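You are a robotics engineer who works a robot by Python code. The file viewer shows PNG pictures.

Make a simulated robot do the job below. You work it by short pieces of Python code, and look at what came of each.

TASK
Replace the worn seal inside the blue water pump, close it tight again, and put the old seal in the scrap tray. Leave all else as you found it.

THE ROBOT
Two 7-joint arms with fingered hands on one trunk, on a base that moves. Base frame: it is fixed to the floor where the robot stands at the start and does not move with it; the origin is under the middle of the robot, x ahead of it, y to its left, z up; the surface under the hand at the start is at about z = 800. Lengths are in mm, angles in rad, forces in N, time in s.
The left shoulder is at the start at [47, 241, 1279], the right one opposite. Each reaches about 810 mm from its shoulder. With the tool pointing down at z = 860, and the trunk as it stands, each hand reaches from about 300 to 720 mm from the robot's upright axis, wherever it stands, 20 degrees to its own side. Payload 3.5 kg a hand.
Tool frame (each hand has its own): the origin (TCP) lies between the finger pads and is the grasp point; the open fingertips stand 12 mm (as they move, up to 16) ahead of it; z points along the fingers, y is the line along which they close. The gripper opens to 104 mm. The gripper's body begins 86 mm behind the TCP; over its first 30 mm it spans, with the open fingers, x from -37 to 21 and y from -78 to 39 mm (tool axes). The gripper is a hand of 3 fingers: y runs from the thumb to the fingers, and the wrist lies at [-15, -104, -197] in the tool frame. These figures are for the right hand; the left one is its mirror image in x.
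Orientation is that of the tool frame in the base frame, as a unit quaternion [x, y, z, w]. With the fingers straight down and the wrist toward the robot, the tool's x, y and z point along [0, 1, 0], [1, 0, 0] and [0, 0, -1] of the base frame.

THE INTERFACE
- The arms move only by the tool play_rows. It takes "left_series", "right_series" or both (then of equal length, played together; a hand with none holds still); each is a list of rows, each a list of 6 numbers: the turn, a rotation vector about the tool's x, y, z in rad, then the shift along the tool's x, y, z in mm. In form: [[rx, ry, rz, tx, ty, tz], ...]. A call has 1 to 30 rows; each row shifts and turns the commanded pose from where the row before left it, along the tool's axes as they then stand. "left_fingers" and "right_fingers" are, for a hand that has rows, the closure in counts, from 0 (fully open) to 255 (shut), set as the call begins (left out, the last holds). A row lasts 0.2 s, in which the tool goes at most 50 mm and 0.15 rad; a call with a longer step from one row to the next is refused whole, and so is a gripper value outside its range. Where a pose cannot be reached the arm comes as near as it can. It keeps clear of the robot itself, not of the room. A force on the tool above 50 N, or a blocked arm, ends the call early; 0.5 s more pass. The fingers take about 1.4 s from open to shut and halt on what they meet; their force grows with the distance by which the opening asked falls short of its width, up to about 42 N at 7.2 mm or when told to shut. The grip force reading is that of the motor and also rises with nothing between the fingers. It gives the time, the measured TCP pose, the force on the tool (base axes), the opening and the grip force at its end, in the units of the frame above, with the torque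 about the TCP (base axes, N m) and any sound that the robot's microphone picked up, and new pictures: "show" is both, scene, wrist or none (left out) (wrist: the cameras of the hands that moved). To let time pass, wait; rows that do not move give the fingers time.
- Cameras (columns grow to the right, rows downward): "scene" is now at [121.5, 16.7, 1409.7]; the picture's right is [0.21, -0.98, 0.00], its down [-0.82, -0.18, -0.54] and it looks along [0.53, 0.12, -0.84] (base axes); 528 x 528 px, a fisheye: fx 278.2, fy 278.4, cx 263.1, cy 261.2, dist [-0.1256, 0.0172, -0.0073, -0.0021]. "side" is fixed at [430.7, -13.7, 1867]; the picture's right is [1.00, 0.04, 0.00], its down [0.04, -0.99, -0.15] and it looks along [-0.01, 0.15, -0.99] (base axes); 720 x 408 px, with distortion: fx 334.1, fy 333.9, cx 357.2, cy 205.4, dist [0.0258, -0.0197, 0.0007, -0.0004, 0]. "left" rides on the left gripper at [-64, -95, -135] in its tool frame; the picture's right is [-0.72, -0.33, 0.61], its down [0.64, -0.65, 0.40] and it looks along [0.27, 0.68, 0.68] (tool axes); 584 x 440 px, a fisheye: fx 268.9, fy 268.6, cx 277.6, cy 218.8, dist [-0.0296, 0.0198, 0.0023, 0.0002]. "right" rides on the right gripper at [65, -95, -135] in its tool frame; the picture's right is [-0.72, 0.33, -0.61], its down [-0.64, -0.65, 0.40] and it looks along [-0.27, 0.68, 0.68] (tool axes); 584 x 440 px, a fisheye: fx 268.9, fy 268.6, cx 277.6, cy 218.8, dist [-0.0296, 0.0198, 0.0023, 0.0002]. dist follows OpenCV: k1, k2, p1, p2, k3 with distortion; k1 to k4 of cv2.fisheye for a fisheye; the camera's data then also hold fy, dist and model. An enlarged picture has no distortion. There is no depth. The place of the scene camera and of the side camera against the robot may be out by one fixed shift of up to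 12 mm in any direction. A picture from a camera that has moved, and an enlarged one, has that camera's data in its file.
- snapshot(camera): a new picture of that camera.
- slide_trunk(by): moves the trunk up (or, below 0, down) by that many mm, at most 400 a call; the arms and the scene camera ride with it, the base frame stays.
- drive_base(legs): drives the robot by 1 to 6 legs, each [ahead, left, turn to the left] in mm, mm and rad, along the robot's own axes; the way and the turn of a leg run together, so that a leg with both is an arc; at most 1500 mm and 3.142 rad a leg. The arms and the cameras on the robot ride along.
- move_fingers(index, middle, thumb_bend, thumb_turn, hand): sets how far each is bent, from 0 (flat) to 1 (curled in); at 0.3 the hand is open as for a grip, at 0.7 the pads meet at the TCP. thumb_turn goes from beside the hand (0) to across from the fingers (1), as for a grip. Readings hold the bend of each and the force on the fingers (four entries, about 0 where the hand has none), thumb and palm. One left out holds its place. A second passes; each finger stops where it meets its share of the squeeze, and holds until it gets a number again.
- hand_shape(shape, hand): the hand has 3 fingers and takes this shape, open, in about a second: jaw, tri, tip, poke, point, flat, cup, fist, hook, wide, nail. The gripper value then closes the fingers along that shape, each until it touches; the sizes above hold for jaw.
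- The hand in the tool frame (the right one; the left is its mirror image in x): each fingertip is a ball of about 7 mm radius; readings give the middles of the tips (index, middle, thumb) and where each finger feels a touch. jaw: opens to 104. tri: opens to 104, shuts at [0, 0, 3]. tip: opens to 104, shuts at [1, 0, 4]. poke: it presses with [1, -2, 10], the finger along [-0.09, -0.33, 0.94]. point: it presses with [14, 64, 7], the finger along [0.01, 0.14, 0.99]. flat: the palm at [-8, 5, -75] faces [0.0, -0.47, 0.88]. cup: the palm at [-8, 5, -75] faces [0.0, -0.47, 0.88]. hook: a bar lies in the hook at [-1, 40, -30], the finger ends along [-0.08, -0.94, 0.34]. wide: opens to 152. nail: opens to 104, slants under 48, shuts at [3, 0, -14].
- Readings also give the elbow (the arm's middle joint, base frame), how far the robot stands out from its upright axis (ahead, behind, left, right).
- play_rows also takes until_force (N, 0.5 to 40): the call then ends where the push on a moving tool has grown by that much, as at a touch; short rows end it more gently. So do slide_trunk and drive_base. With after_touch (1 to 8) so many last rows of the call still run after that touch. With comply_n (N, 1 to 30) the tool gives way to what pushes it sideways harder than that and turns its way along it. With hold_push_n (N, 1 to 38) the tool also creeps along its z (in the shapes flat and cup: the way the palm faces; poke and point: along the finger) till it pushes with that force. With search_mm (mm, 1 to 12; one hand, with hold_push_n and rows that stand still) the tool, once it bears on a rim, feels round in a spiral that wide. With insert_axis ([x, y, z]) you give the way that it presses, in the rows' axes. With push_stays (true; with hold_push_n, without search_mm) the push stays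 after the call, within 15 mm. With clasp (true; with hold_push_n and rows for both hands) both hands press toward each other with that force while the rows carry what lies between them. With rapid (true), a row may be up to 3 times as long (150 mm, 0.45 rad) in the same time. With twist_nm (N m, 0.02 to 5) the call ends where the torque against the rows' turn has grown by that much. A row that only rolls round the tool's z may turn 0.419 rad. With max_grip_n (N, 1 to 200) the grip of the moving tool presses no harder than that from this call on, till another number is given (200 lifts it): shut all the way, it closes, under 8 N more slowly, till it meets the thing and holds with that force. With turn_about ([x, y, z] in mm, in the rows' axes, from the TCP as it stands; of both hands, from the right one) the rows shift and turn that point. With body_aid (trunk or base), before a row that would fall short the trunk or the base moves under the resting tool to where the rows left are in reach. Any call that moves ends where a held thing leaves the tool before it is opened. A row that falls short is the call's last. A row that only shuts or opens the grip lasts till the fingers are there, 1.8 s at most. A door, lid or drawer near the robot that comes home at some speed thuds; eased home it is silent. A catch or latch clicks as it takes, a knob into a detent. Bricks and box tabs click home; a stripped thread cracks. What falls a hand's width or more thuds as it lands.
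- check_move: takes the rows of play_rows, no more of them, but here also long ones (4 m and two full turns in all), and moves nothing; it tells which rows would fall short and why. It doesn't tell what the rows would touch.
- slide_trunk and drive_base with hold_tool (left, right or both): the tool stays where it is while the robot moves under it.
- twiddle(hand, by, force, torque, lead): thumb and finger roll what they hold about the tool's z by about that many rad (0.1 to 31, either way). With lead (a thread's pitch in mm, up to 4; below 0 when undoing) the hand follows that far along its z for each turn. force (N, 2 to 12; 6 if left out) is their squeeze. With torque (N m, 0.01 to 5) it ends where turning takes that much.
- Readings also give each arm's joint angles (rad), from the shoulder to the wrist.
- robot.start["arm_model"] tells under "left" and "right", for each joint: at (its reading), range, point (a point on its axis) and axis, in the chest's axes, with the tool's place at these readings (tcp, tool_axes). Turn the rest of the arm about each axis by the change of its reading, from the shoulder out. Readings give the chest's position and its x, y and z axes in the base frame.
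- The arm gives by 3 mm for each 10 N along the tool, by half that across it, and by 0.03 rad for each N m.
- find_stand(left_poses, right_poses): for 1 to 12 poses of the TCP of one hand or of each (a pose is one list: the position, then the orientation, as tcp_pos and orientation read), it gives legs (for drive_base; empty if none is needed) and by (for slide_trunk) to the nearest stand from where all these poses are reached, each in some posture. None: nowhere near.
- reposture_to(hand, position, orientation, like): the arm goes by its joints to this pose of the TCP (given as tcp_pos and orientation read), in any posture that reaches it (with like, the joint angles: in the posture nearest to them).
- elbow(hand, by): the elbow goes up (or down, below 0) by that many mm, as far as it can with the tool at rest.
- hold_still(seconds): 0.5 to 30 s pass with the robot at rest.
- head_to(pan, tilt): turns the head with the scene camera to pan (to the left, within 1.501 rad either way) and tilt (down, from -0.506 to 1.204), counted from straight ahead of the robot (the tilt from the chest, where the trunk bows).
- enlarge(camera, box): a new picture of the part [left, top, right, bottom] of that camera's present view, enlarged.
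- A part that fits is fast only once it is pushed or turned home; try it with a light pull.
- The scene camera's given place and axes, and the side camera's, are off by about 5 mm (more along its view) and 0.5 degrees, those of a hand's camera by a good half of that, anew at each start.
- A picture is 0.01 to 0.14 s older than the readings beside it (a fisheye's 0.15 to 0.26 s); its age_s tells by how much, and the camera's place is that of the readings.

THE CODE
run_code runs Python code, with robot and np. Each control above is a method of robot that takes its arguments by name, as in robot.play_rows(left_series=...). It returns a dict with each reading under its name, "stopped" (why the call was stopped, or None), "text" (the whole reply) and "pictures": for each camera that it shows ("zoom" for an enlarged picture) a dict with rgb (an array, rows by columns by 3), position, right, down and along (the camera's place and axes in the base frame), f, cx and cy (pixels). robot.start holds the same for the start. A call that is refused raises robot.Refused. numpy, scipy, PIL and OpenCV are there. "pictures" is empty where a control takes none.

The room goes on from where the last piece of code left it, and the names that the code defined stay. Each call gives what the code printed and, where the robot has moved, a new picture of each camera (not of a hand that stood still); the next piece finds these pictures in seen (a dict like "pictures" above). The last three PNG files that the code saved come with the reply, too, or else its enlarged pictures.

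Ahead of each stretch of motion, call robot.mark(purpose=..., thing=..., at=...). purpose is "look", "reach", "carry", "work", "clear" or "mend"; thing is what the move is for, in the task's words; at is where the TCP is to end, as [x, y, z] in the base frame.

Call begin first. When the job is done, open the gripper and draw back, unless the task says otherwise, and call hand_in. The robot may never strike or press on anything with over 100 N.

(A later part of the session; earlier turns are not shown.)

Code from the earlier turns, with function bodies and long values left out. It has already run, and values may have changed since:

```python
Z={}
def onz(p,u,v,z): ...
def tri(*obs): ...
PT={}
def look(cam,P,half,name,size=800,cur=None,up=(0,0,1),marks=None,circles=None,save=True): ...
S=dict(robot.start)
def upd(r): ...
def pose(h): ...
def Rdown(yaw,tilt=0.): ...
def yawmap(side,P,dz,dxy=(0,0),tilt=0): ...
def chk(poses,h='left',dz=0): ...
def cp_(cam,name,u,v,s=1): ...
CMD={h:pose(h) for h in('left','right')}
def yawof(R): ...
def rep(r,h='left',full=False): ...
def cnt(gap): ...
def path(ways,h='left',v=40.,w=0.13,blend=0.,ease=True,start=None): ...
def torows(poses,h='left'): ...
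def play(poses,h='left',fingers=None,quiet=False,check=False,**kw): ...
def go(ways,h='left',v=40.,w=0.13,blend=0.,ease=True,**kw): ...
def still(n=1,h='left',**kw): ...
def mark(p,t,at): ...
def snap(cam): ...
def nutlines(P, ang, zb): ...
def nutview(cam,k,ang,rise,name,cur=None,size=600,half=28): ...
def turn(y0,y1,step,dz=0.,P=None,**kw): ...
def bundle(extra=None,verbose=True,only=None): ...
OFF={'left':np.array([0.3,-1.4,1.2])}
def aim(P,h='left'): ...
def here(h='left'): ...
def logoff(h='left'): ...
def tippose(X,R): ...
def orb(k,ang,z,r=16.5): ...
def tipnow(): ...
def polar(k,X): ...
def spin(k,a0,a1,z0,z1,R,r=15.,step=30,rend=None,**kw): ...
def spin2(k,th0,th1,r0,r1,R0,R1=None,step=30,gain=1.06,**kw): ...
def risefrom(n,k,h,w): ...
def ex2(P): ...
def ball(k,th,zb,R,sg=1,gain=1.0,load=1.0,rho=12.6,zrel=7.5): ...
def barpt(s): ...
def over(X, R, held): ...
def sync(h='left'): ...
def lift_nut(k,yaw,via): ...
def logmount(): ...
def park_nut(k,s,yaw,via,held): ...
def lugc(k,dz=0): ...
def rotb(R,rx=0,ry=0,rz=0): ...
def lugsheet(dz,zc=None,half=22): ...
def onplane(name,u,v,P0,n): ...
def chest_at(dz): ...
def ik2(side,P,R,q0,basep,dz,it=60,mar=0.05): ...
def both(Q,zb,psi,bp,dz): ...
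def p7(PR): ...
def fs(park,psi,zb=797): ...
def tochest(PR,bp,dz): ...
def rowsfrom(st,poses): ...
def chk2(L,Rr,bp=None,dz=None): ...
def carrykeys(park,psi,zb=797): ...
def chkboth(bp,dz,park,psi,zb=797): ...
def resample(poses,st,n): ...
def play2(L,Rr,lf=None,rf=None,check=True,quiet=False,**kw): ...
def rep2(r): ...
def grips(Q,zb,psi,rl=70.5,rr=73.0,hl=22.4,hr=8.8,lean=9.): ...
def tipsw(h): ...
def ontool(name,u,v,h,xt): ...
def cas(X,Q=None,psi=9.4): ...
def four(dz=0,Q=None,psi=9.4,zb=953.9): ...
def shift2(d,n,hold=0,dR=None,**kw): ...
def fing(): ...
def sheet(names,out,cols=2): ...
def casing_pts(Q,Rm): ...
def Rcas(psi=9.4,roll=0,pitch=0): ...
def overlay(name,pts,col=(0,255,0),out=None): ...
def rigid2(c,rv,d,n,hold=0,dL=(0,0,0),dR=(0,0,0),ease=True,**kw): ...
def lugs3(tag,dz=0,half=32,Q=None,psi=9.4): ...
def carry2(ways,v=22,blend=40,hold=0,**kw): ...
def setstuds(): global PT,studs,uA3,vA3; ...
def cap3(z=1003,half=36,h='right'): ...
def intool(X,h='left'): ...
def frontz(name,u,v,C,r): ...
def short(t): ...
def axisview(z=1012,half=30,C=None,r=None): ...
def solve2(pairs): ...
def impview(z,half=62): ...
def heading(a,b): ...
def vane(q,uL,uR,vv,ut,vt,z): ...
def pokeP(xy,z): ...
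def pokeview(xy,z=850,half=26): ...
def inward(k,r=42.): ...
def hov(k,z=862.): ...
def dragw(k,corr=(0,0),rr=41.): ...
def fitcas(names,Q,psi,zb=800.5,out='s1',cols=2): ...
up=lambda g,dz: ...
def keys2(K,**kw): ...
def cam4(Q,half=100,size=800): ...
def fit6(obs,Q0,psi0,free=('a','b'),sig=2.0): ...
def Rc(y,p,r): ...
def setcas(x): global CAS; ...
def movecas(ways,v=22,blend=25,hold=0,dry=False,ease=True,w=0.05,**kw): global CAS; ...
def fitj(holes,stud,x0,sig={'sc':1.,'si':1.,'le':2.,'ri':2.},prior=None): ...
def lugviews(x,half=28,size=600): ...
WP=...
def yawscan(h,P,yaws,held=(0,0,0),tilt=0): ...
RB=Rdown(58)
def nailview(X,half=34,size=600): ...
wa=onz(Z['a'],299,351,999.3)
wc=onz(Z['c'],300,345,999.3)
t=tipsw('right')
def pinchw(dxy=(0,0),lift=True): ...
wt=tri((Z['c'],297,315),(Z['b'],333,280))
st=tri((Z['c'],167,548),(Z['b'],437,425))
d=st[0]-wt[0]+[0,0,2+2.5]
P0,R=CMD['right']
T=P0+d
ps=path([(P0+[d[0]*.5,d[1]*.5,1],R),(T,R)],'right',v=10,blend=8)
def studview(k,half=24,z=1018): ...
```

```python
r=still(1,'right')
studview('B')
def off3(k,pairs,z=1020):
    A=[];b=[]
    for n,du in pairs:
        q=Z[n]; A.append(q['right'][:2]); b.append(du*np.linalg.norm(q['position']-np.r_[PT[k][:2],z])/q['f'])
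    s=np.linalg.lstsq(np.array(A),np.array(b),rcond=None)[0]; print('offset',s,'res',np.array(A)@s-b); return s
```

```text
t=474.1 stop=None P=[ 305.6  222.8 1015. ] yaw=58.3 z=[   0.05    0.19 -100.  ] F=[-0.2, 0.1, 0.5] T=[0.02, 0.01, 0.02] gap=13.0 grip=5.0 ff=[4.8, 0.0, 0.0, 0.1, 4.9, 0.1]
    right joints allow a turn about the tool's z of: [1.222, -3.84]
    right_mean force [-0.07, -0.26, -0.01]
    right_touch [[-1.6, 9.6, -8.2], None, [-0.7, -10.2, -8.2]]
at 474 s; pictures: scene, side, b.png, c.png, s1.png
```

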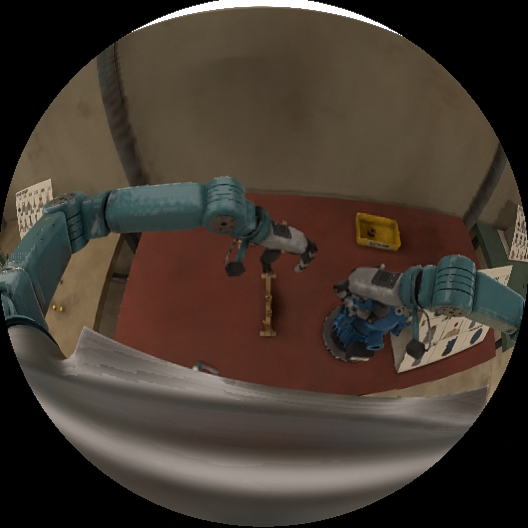

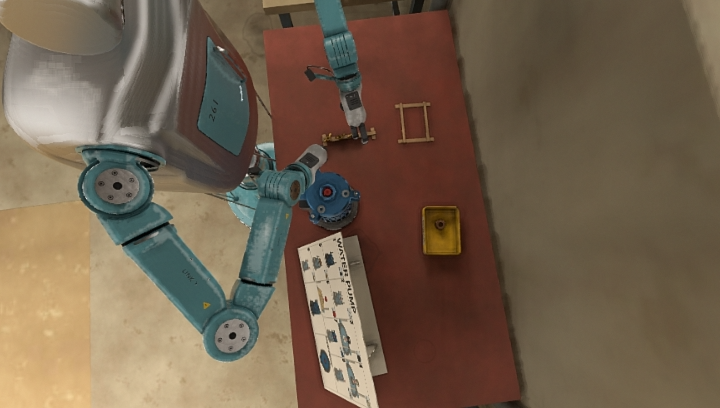

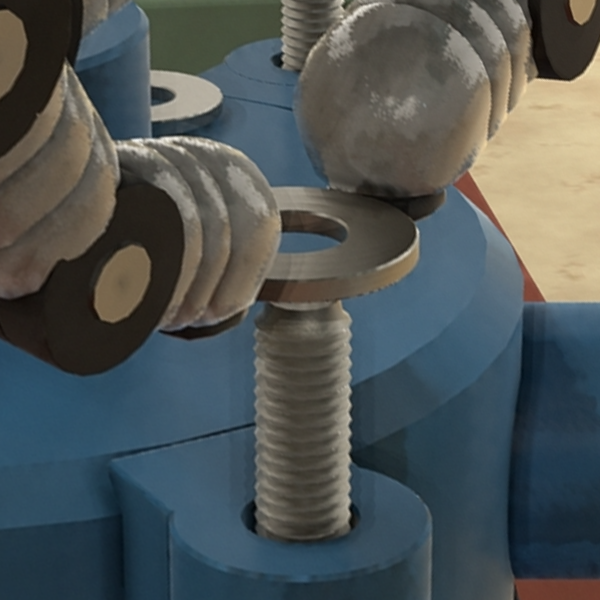

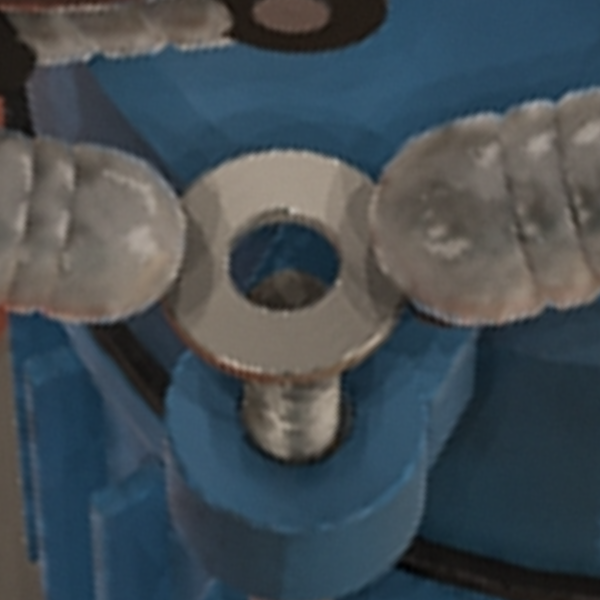

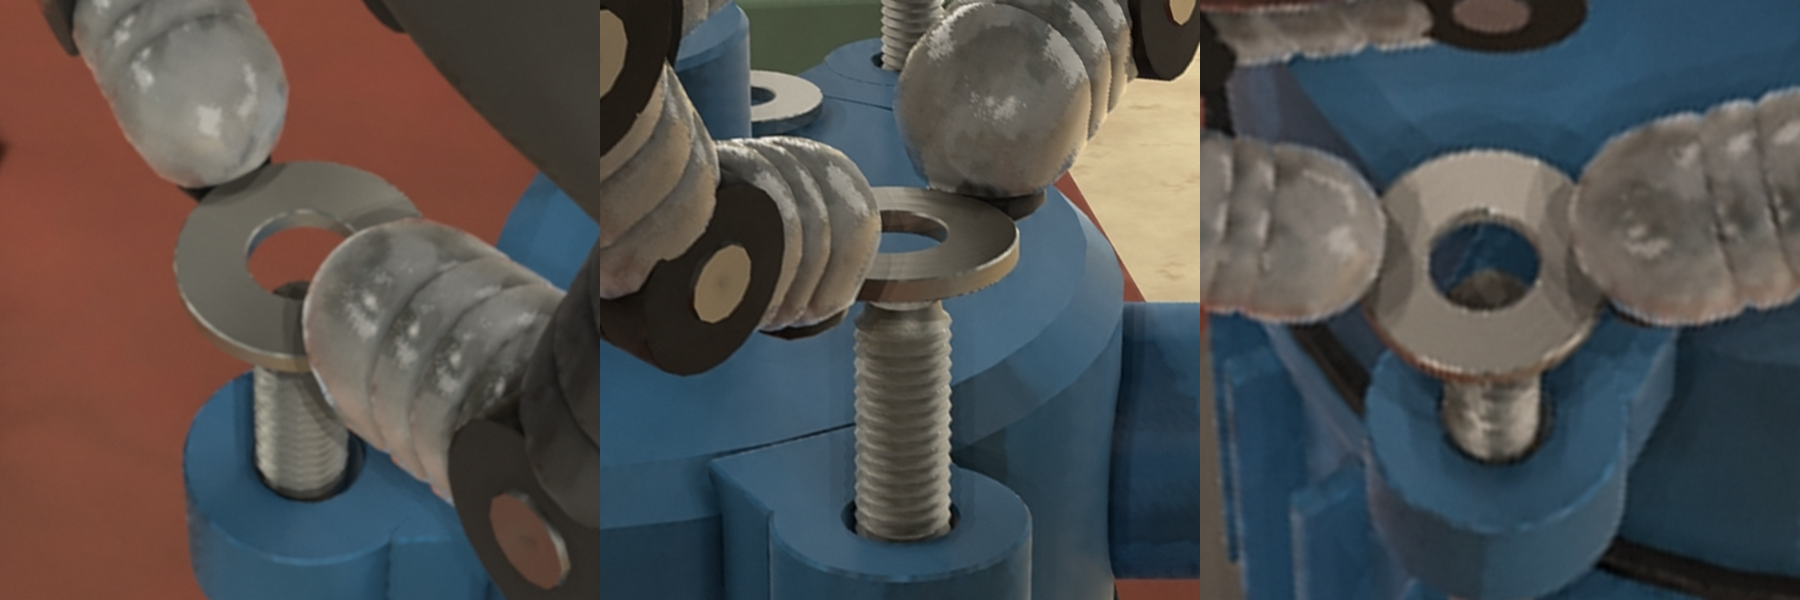

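```python
def dropw(k,o,depth=21):
    P0,R=CMD['right']; off=OFF['right'].copy(); T=P0-[o[0],o[1],0]
    mark('carry','washer',T-[0,0,depth])
    ps=[(T-[0,0,d],R) for d in(0.3,1.5,3.5,6,10,14,18,depth)]
    r=play(ps,'right',until_force=2.5)
    if r.get('stopped'):
        CMD['right']=(np.r_[T[:2],pose('right')[0][2]-off[2]],R); OFF['right']=off
    return r
o=off3('B',[('a',5),('b',-12),('c',-7)])
r=dropw('B',o)
studview('B',z=1005)
```

```text
offset [0.96 0.05] res [-0.01 -0.01  0.01]
t=476.1 stop=None P=[306.4 222.  994. ] yaw=58.3 z=[   0.    0. -100.] F=[0.6, -0.9, 0.1] T=[-0.03, 0.01, 0.04] gap=13.1 grip=5.8 ff=[4.9, 0.0, 0.0, 0.0, 5.0, 0.0]
    right joints allow a turn about the tool's z of: [1.222, -3.84]
    right_touch [[-1.3, 9.3, -7.8], None, [-0.9, -10.1, -7.0]]
at 476 s; pictures: scene, right, side, b.png, c.png, s1.png
```

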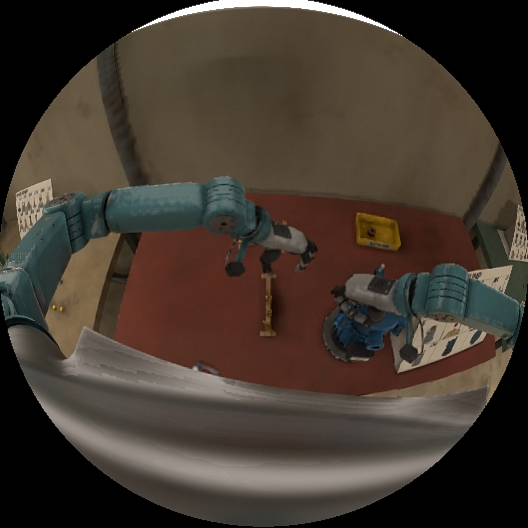

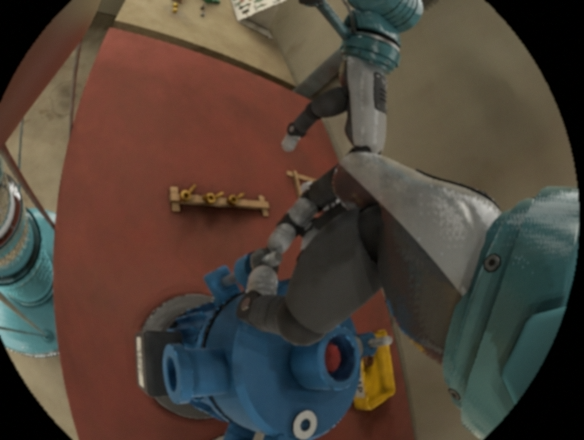

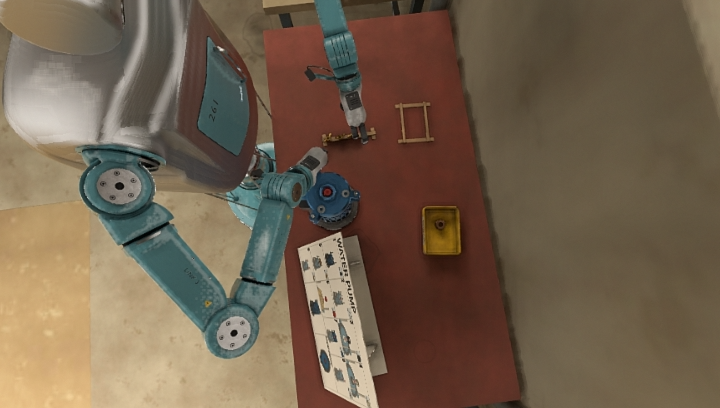

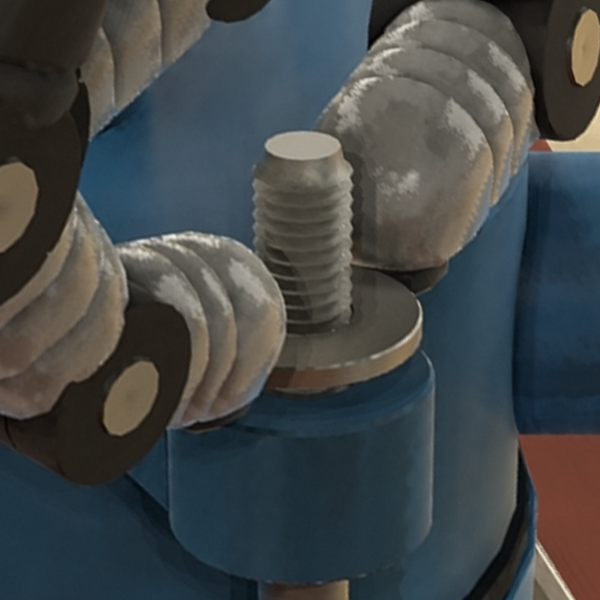

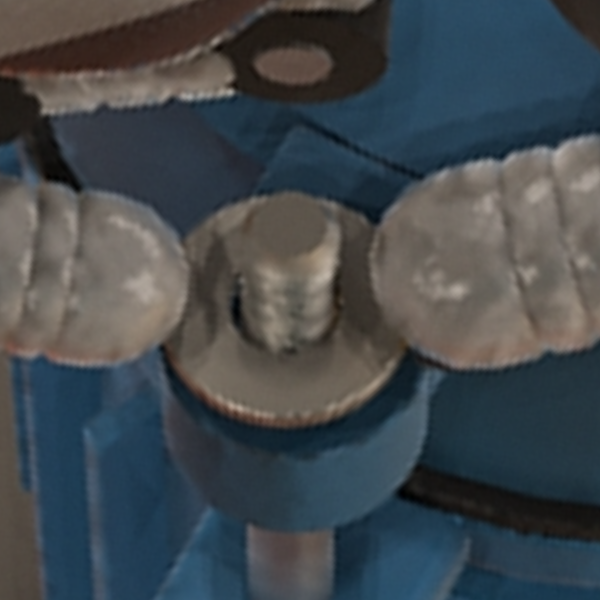

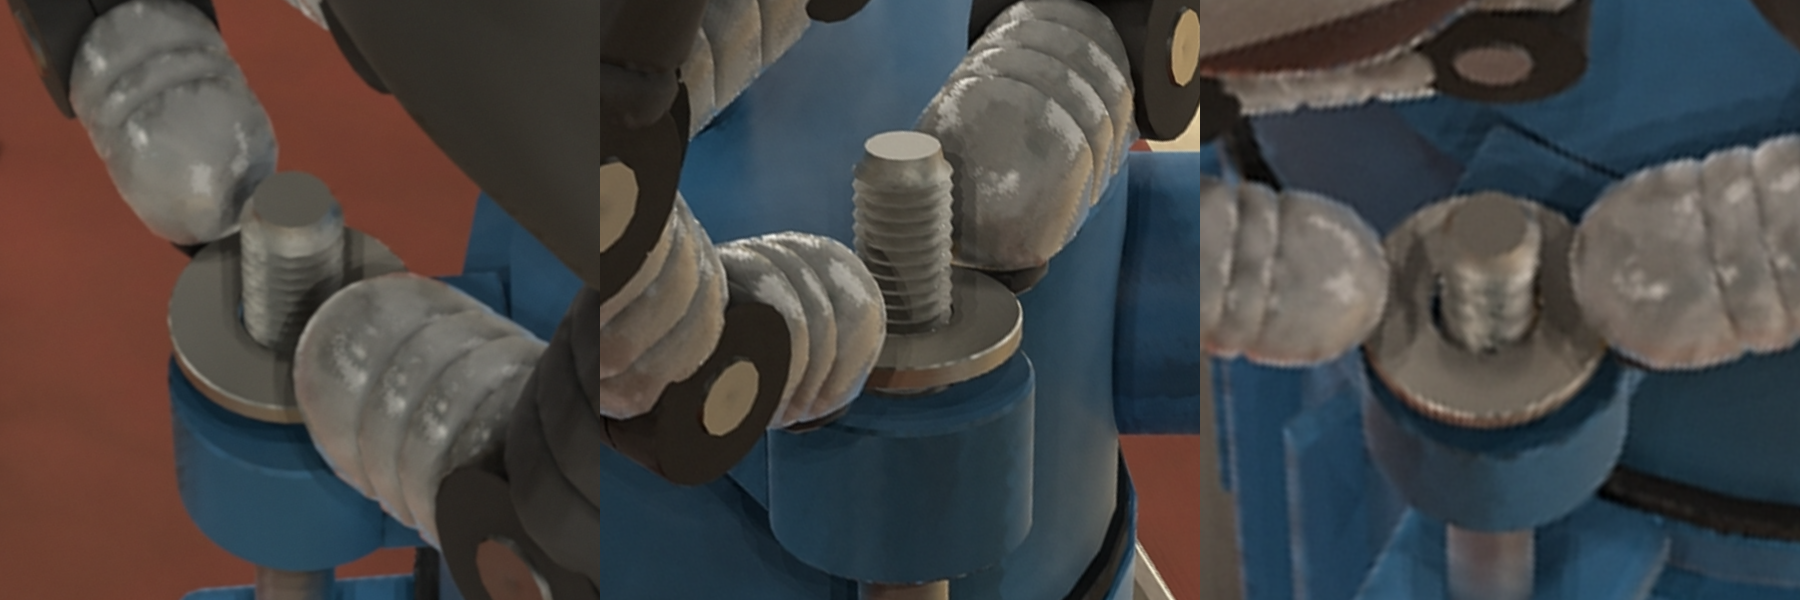

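```python
def towasher(k,yaw,via=[]):
    P0,R=CMD['right']; R2=Rdown(yaw)
    mark('clear','washer',P0+[0,0,32])
    r=still(2,'right',fingers=cnt(30),quiet=True)
    T=np.r_[WP[k][:2]-(R2@[2.6,-0.6,0])[:2]-OFF['right'][:2],1001.]
    mark('reach','washer',T)
    ps=path([(np.r_[P0[:2],1026],R)]+via+[(np.r_[T[:2],1026],R2),(T,R2)],'right',v=20,w=0.13,blend=12)
    print([round(p[0][2]) for p in ps])
    r=play(ps+[ps[-1]]*2,'right',check=True)
    nailview(WP[k]+[0,0,8],40)
WP['A']=np.array([386.0,160.4,997.3]); WP['C']=np.array([323.7,115.5,997.3])
towasher('A',90,via=[(np.array([350,200,1034.]),Rdown(74))])
```

```text
[1001, 1014, 1028, 1031, 1033, 1031, 1029, 1020, 1007, 1001]
t=480.0 stop=None P=[388.9 160.9 999.7] yaw=89.8 z=[  -0.2    0.6 -100. ] F=[0.7, -0.5, -0.4] T=[0.03, -0.01, 0.0] gap=29.4 grip=0.0 ff=[0.0, 0.0, 0.0, 0.0, 0.0, 0.1]
    right joints allow a turn about the tool's z of: [3.142, -2.618]
    right_mean force [0.14, 0.03, 0.4]
at 480 s; pictures: scene, right, side, b.png, c.png, s1.png
```

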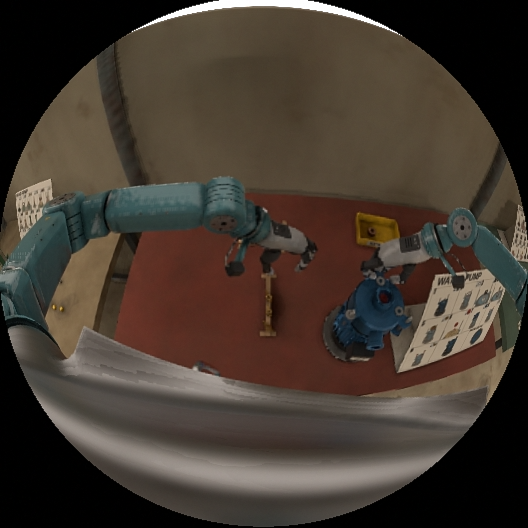

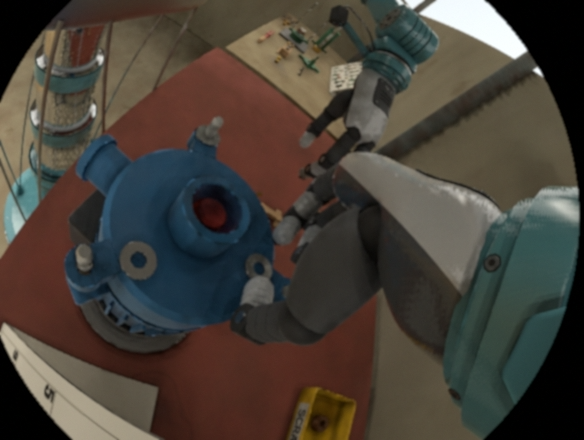

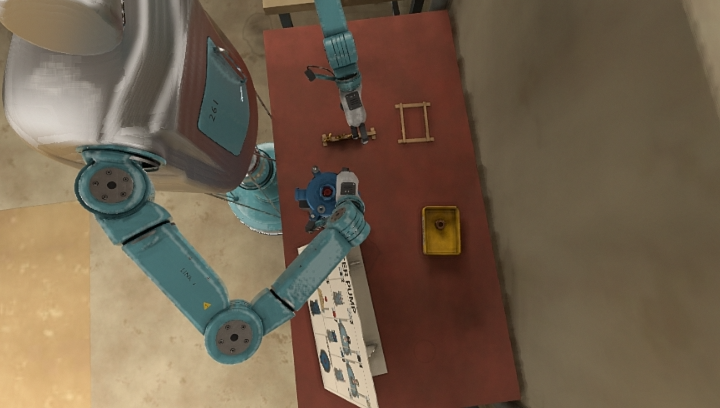

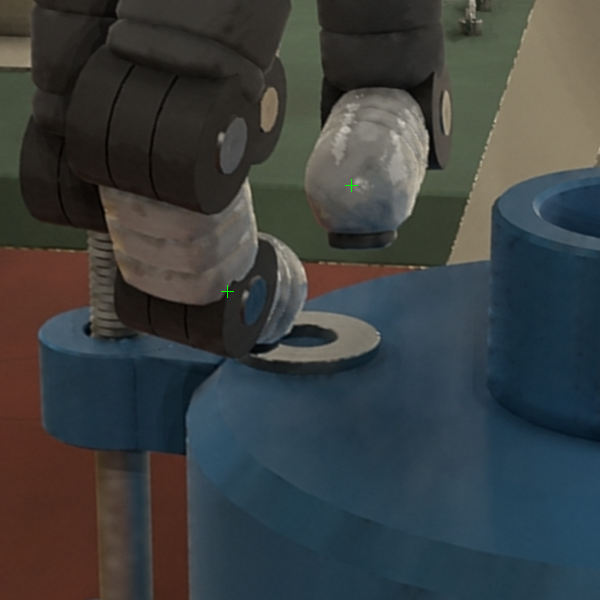

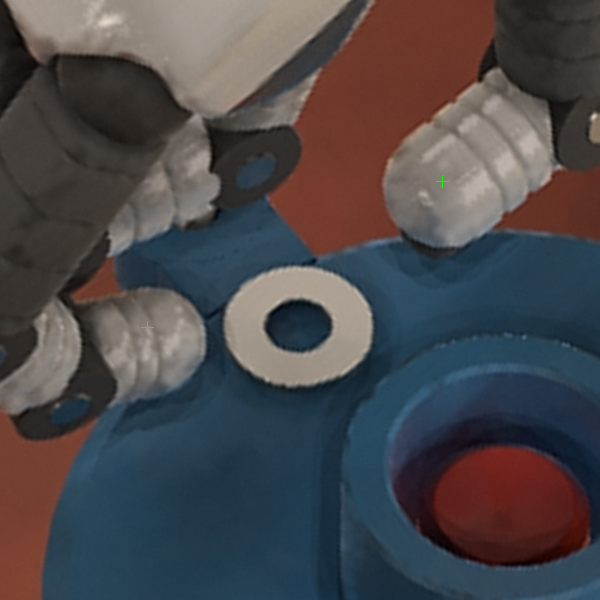

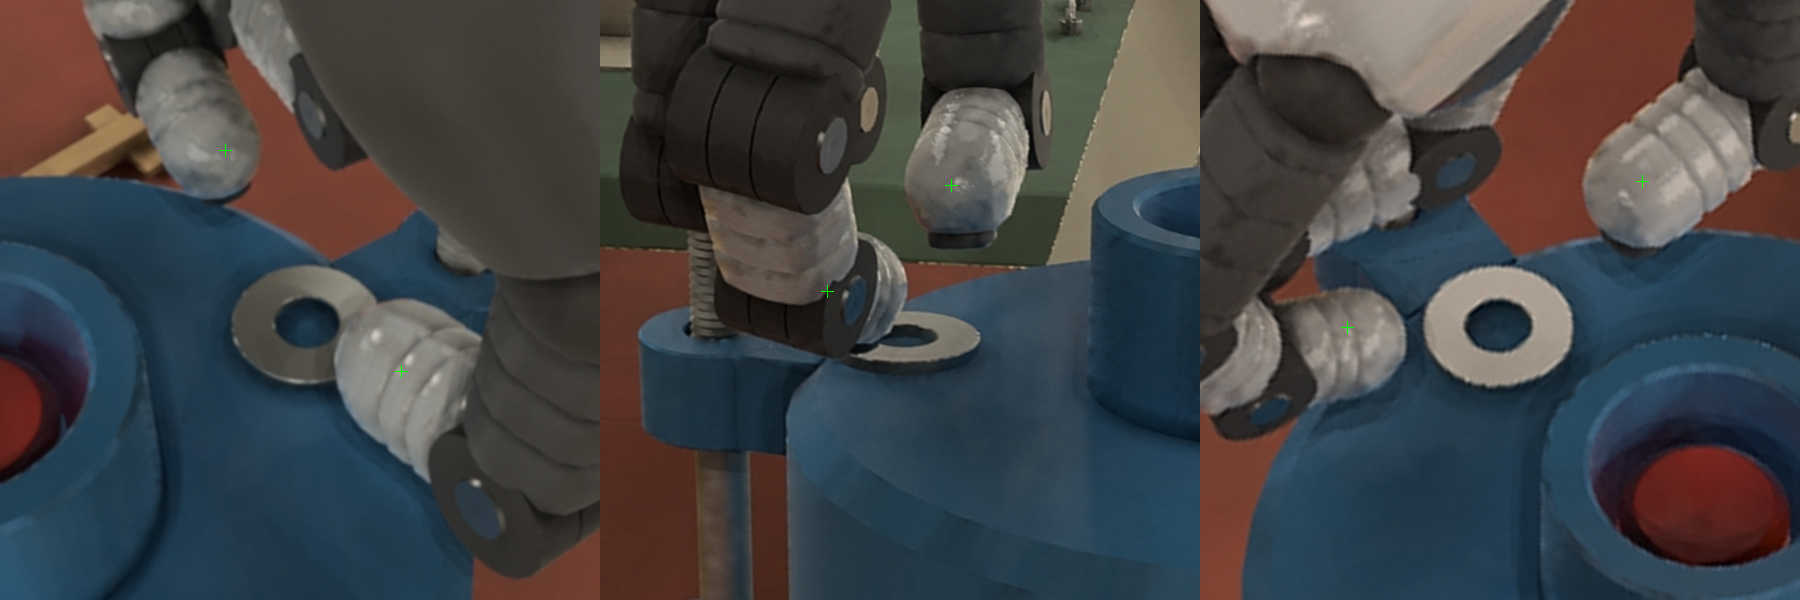

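```python
wa=onz(Z['a'],307,322,999.3); wc=onz(Z['c'],299,325,999.3)
e=(intool(wa,'right')+intool(wc,'right'))/2; print(intool(wa,'right'),intool(wc,'right'))
R=CMD['right'][1]; dxy=(R@(np.r_[e[:2],0]-[2.6,-0.9,0]))[:2]; print(dxy)
pinchw(dxy)
def tostud(k,w0):
    P0,R=CMD['right']; d=np.r_[PT[k][:2]-w0[:2],-2.4]; T=P0+d
    mark('carry','washer',T)
    ps=path([(P0+[d[0]*.5,d[1]*.5,1],R),(T,R)],'right',v=10,blend=8)
    r=play(ps+[ps[-1]]*2,'right',check=True); studview(k)
if S['right_finger_gap']>9: tostud('A',(wa+wc)/2)
```

```text
[ 1.49 -0.19  0.4 ] [ 2.63 -0.61  0.4 ]
[0.54 0.5 ]
t=481.6 stop=None P=[388.8 161.7 991. ] yaw=89.8 z=[   0.     0.6 -100. ] F=[-0.4, 0.2, 2.9] T=[0.03, 0.0, 0.05] gap=29.8 grip=0.1 ff=[2.7, 0.0, 0.1, 0.0, 0.8, 0.1]
    right joints allow a turn about the tool's z of: [3.142, -2.618]
    right_mean force [-0.14, 0.24, 0.9]
    right_touch [[5.8, 18.7, -6.7], None, [2.2, -22.7, -6.4]]
   tips [[2.3, 22.6, -14.0], [-9.3, -2.6, -47.5], [2.8, -23.1, -15.5]]
t=482.5 stop=None P=[388.7 161.8 990.9] yaw=89.8 z=[   0.     0.6 -100. ] F=[0.2, 0.5, 3.1] T=[-0.01, 0.0, -0.03] gap=16.1 grip=2.5 ff=[3.9, 0.0, 0.1, 0.0, 3.2, 0.0]
    right joints allow a turn about the tool's z of: [3.142, -2.618]
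    right_mean force [-0.05, -0.02, 3.2]
    right_touch [[5.1, 11.3, -7.2], None, [1.1, -12.4, -6.6]]
   tips [[3.0, 13.4, -14.3], [-9.3, -2.6, -47.5], [2.7, -16.6, -14.8]]
t=483.8 stop=None P=[ 389.3  159.9 1015.9] yaw=89.9 z=[   0.     0.6 -100. ] F=[0.3, 0.1, -0.4] T=[-0.01, 0.04, 0.02] gap=13.3 grip=3.4 ff=[4.0, 0.0, 0.0, 0.1, 3.8, 0.0]
    right joints allow a turn about the tool's z of: [3.142, -2.618]
    right_touch [[2.3, 8.9, -6.9], None, [0.7, -11.0, -7.2]]
   tips [[2.9, 13.7, -13.4], [-9.0, -2.9, -54.4], [2.4, -16.2, -15.0]]
t=485.1 stop=None P=[ 413.7  162.  1015.5] yaw=89.9 z=[  -0.2    0.6 -100. ] F=[-0.1, -0.1, 0.3] T=[0.04, 0.05, 0.0] gap=13.3 grip=3.2 ff=[3.8, 0.0, 0.1, 0.1, 3.8, 0.0]
    right joints allow a turn about the tool's z of: [3.142, -2.618]
    right_mean force [0.02, 0.0, -0.1]
    right_touch [[3.3, 9.0, -6.9], None, [1.5, -11.2, -6.4]]
at 485 s; pictures: scene, right, side, b.png, c.png, s1.png
```

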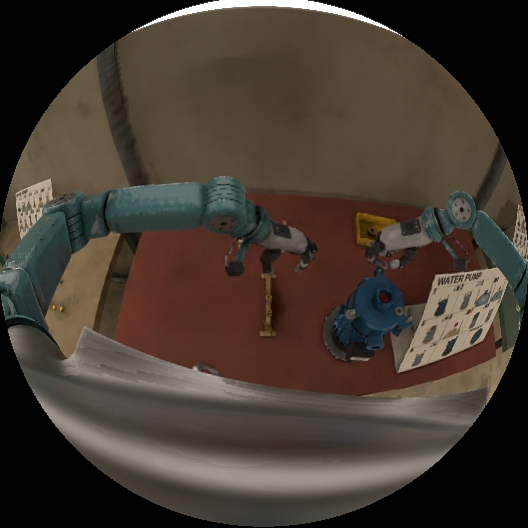

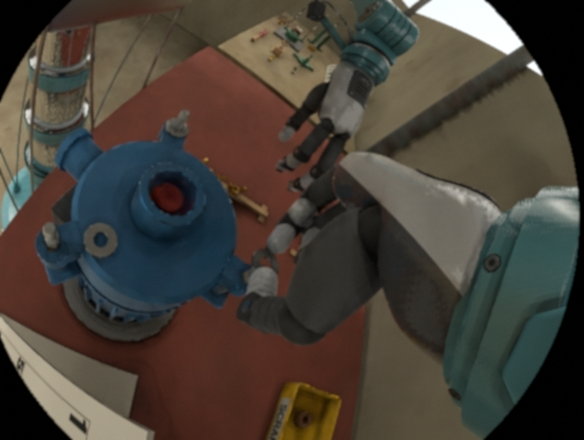

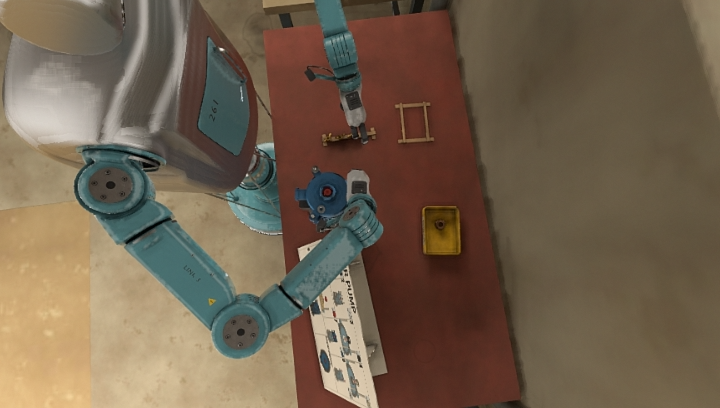

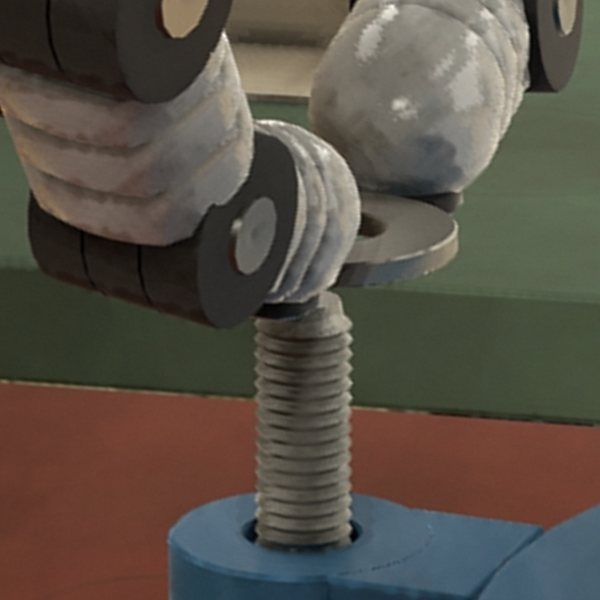

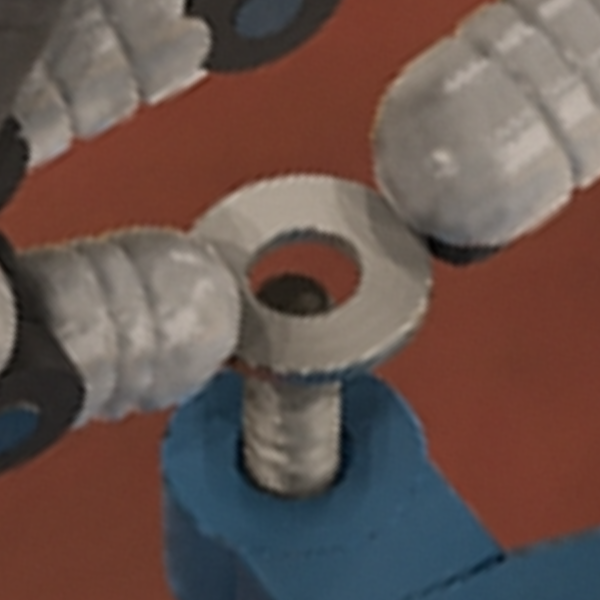

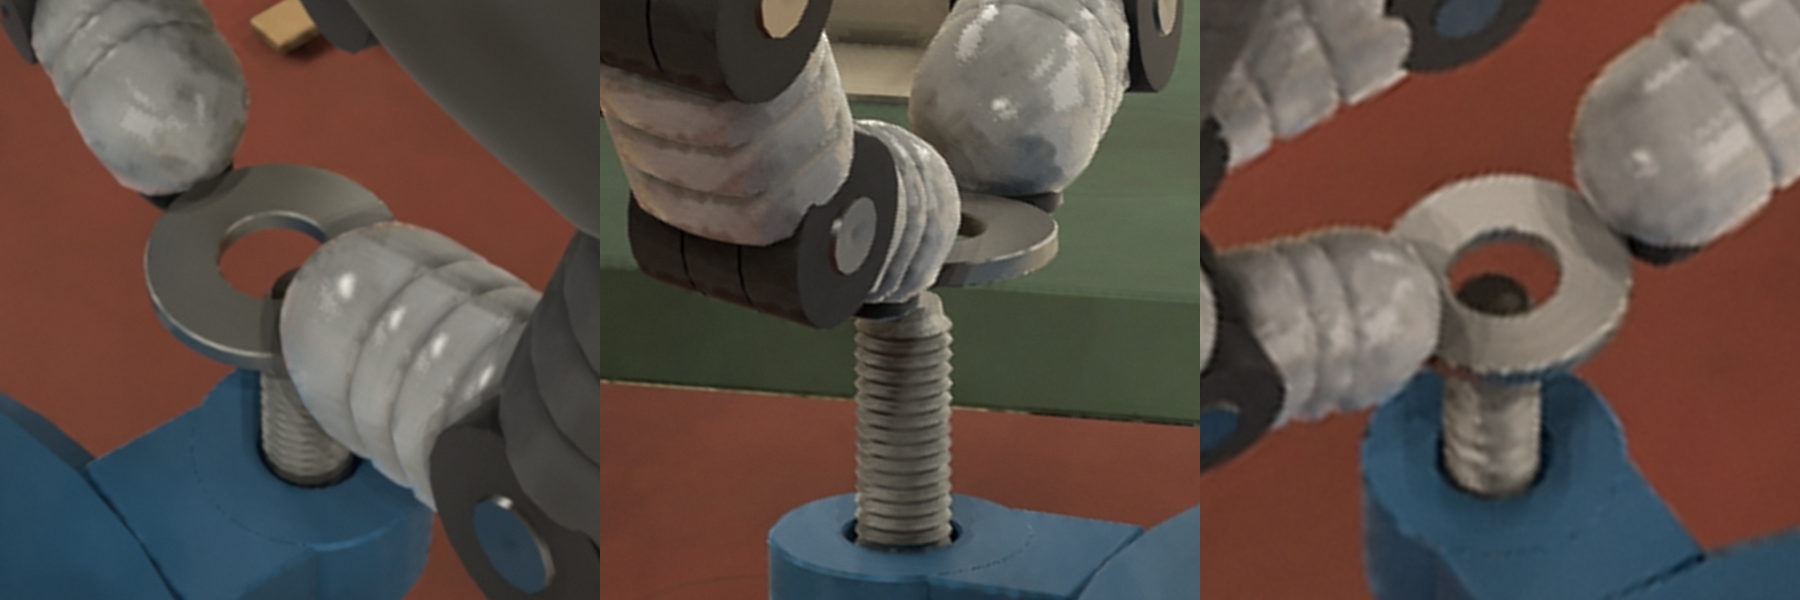

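```python
o=off3('A',[('a',-32),('b',28),('c',12)])
def dropw(k,o,depth=22):
    P0,R=CMD['right']; off=OFF['right'].copy(); T=P0-[o[0],o[1],0]
    mark('carry','washer',T-[0,0,depth])
    ps=[(T-[0,0,d],R) for d in(0.,0.7,2,4,7,11,15,19,depth)]
    r=play(ps,'right',until_force=2.5)
    if r.get('stopped'):
        CMD['right']=(np.r_[T[:2],pose('right')[0][2]-off[2]],R); OFF['right']=off
    return r
r=dropw('A',o)
studview('A',z=1005)
```

```text
offset [-2.68  0.51] res [ 0.01  0.02 -0.01]
t=487.4 stop=None P=[417.9 161.2 994.3] yaw=89.9 z=[  -0.2    0.6 -100. ] F=[0.1, 1.6, 1.0] T=[0.01, 0.0, 0.01] gap=12.1 grip=5.1 ff=[4.9, 0.1, 0.0, 0.0, 2.7, 0.0]
    right joints allow a turn about the tool's z of: [3.316, -2.443]
    right_touch [[2.7, 7.9, -7.1], None, [2.0, -11.0, -7.1]]
at 487 s; pictures: scene, right, side, b.png, c.png, s1.png
```

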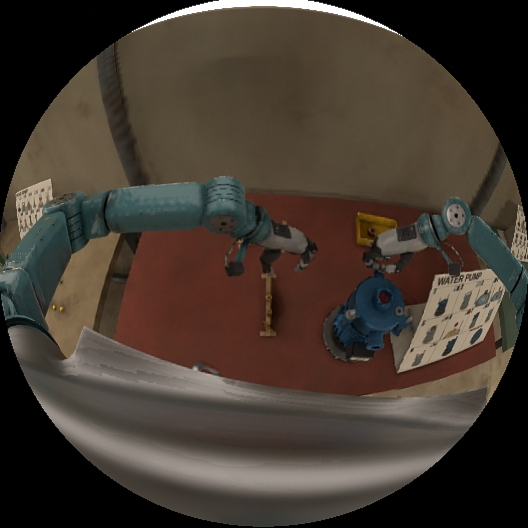

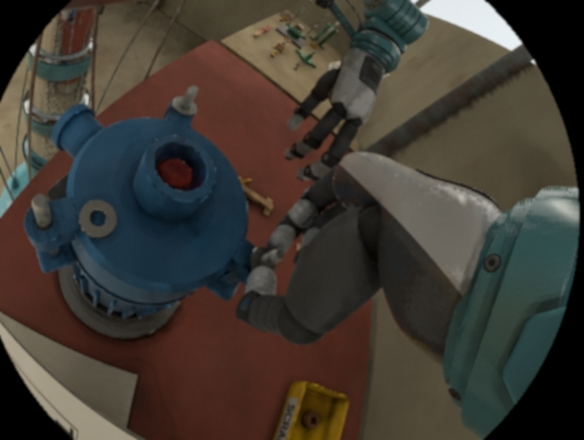

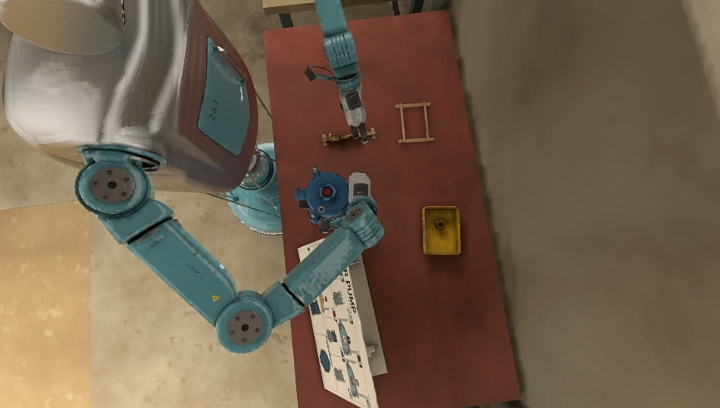

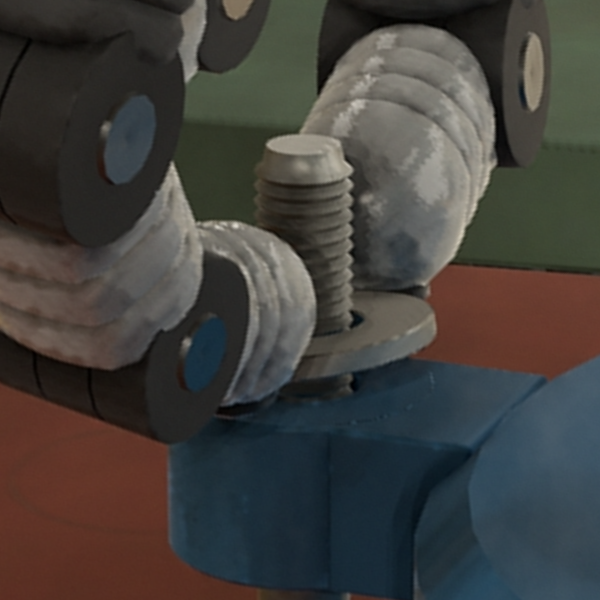

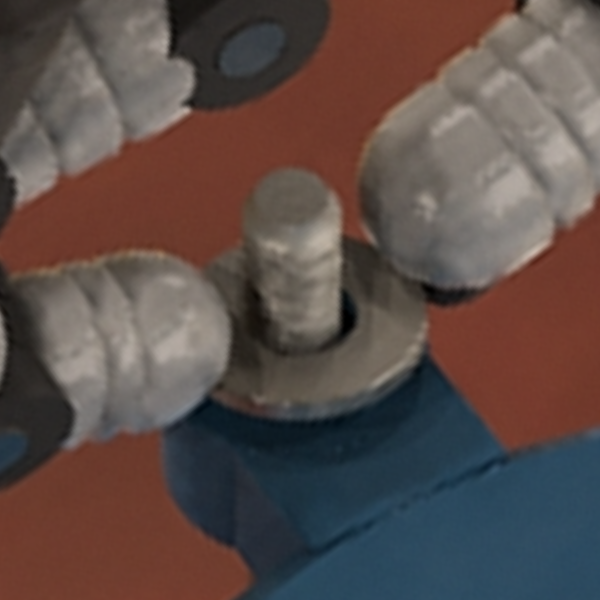

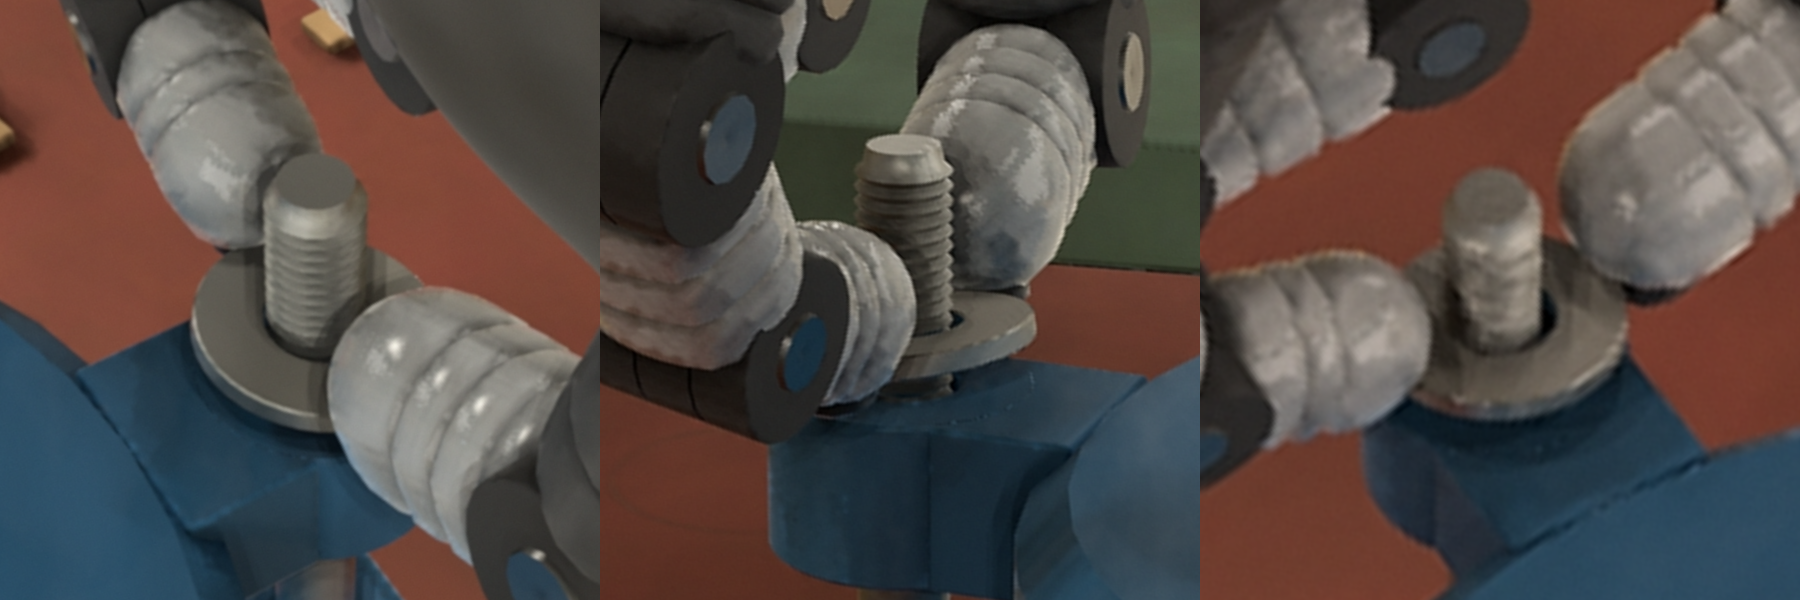

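```python
BTL=np.array([382,53,1063.]); BBL=np.array([237,17,810.]); eb=np.array([0.24,-0.97,0]); eb/=np.linalg.norm(eb)
def dboard(X):
    X=np.atleast_2d(X); a=BTL-BBL; La=np.linalg.norm(a); a=a/La; d=X-BBL
    s=np.clip(d@a,0,La); t=np.clip(d@eb,0,420); return np.linalg.norm(d-s[:,None]*a-t[:,None]*eb,axis=1)-3
def handcaps(h='right'):
    C=[((2,-24,-15),(2,-46,-22),9),((2,-46,-22),(0,-48,-55),12),((0,-48,-55),(-4,-38,-95),20),((-8,-50,-105),(-8,15,-100),28),((-10,-65,-130),(-15,-104,-197),38),((65,-95,-135),(40,-100,-170),24)]
    m=np.array([1,1,1.]) if h=='right' else np.array([-1,1,1.])
    return [(np.array(a)*m,np.array(b)*m,r) for a,b,r in C]
def clearb(P,R,h='right'):
    return [round(float(dboard(np.array([P+R@(a+(b-a)*t) for t in np.linspace(0,1,8)])).min()-r)) for a,b,r in handcaps(h)]
for y in (120,130,140,150,160,170,180):
    print(y,clearb(np.r_[WP['C'][:2],990],Rdown(y)),clearb(np.r_[PT['C'][:2],993],Rdown(y)))
print('now',clearb(*pose('right')))
```

```text
120 [18, 15, 9, 17, 20, 72] [16, 13, 18, 28, 30, 94]
130 [21, 17, 10, 17, 20, 58] [13, 10, 13, 24, 26, 78]
140 [26, 21, 13, 20, 23, 46] [12, 9, 10, 22, 24, 64]
150 [33, 27, 19, 25, 28, 38] [15, 12, 10, 22, 24, 51]
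160 [40, 34, 26, 31, 35, 35] [21, 18, 14, 25, 27, 42]
170 [48, 41, 33, 39, 43, 38] [28, 25, 19, 30, 33, 38]
180 [56, 50, 42, 47, 51, 44] [35, 32, 27, 37, 40, 39]
now [71, 56, 48, 50, 46, 46]
at 487 s; pictures: none, as the robot has not moved
```

```python
via=[(np.array([385,140,1040.]),Rdown(125))]
print(clearb(*via[0]))
towasher('C',172,via=via)
print(clearb(*pose('right')),S['right_elbow'])
```

```text
[44, 41, 42, 73, 83, 85]
[1001, 1013, 1028, 1031, 1033, 1036, 1039, 1039, 1036, 1034, 1032, 1030, 1028, 1020, 1007, 1001]
t=492.6 stop=None P=[324.6 116.3 998.2] yaw=172.3 z=[   0.3     0.26 -100.  ] F=[0.1, 0.2, -0.1] T=[0.02, 0.05, 0.04] gap=30.8 grip=0.0 ff=[0.1, 0.0, 0.0, 0.0, 0.0, 0.0]
    right joints allow a turn about the tool's z of: [2.793, -1.571]
    right_mean force [0.24, 0.52, -0.03]
[49, 43, 35, 45, 51, 47] [254.1, -98.1, 1241.9]
at 493 s; pictures: scene, right, side, b.png, c.png, s1.png
```

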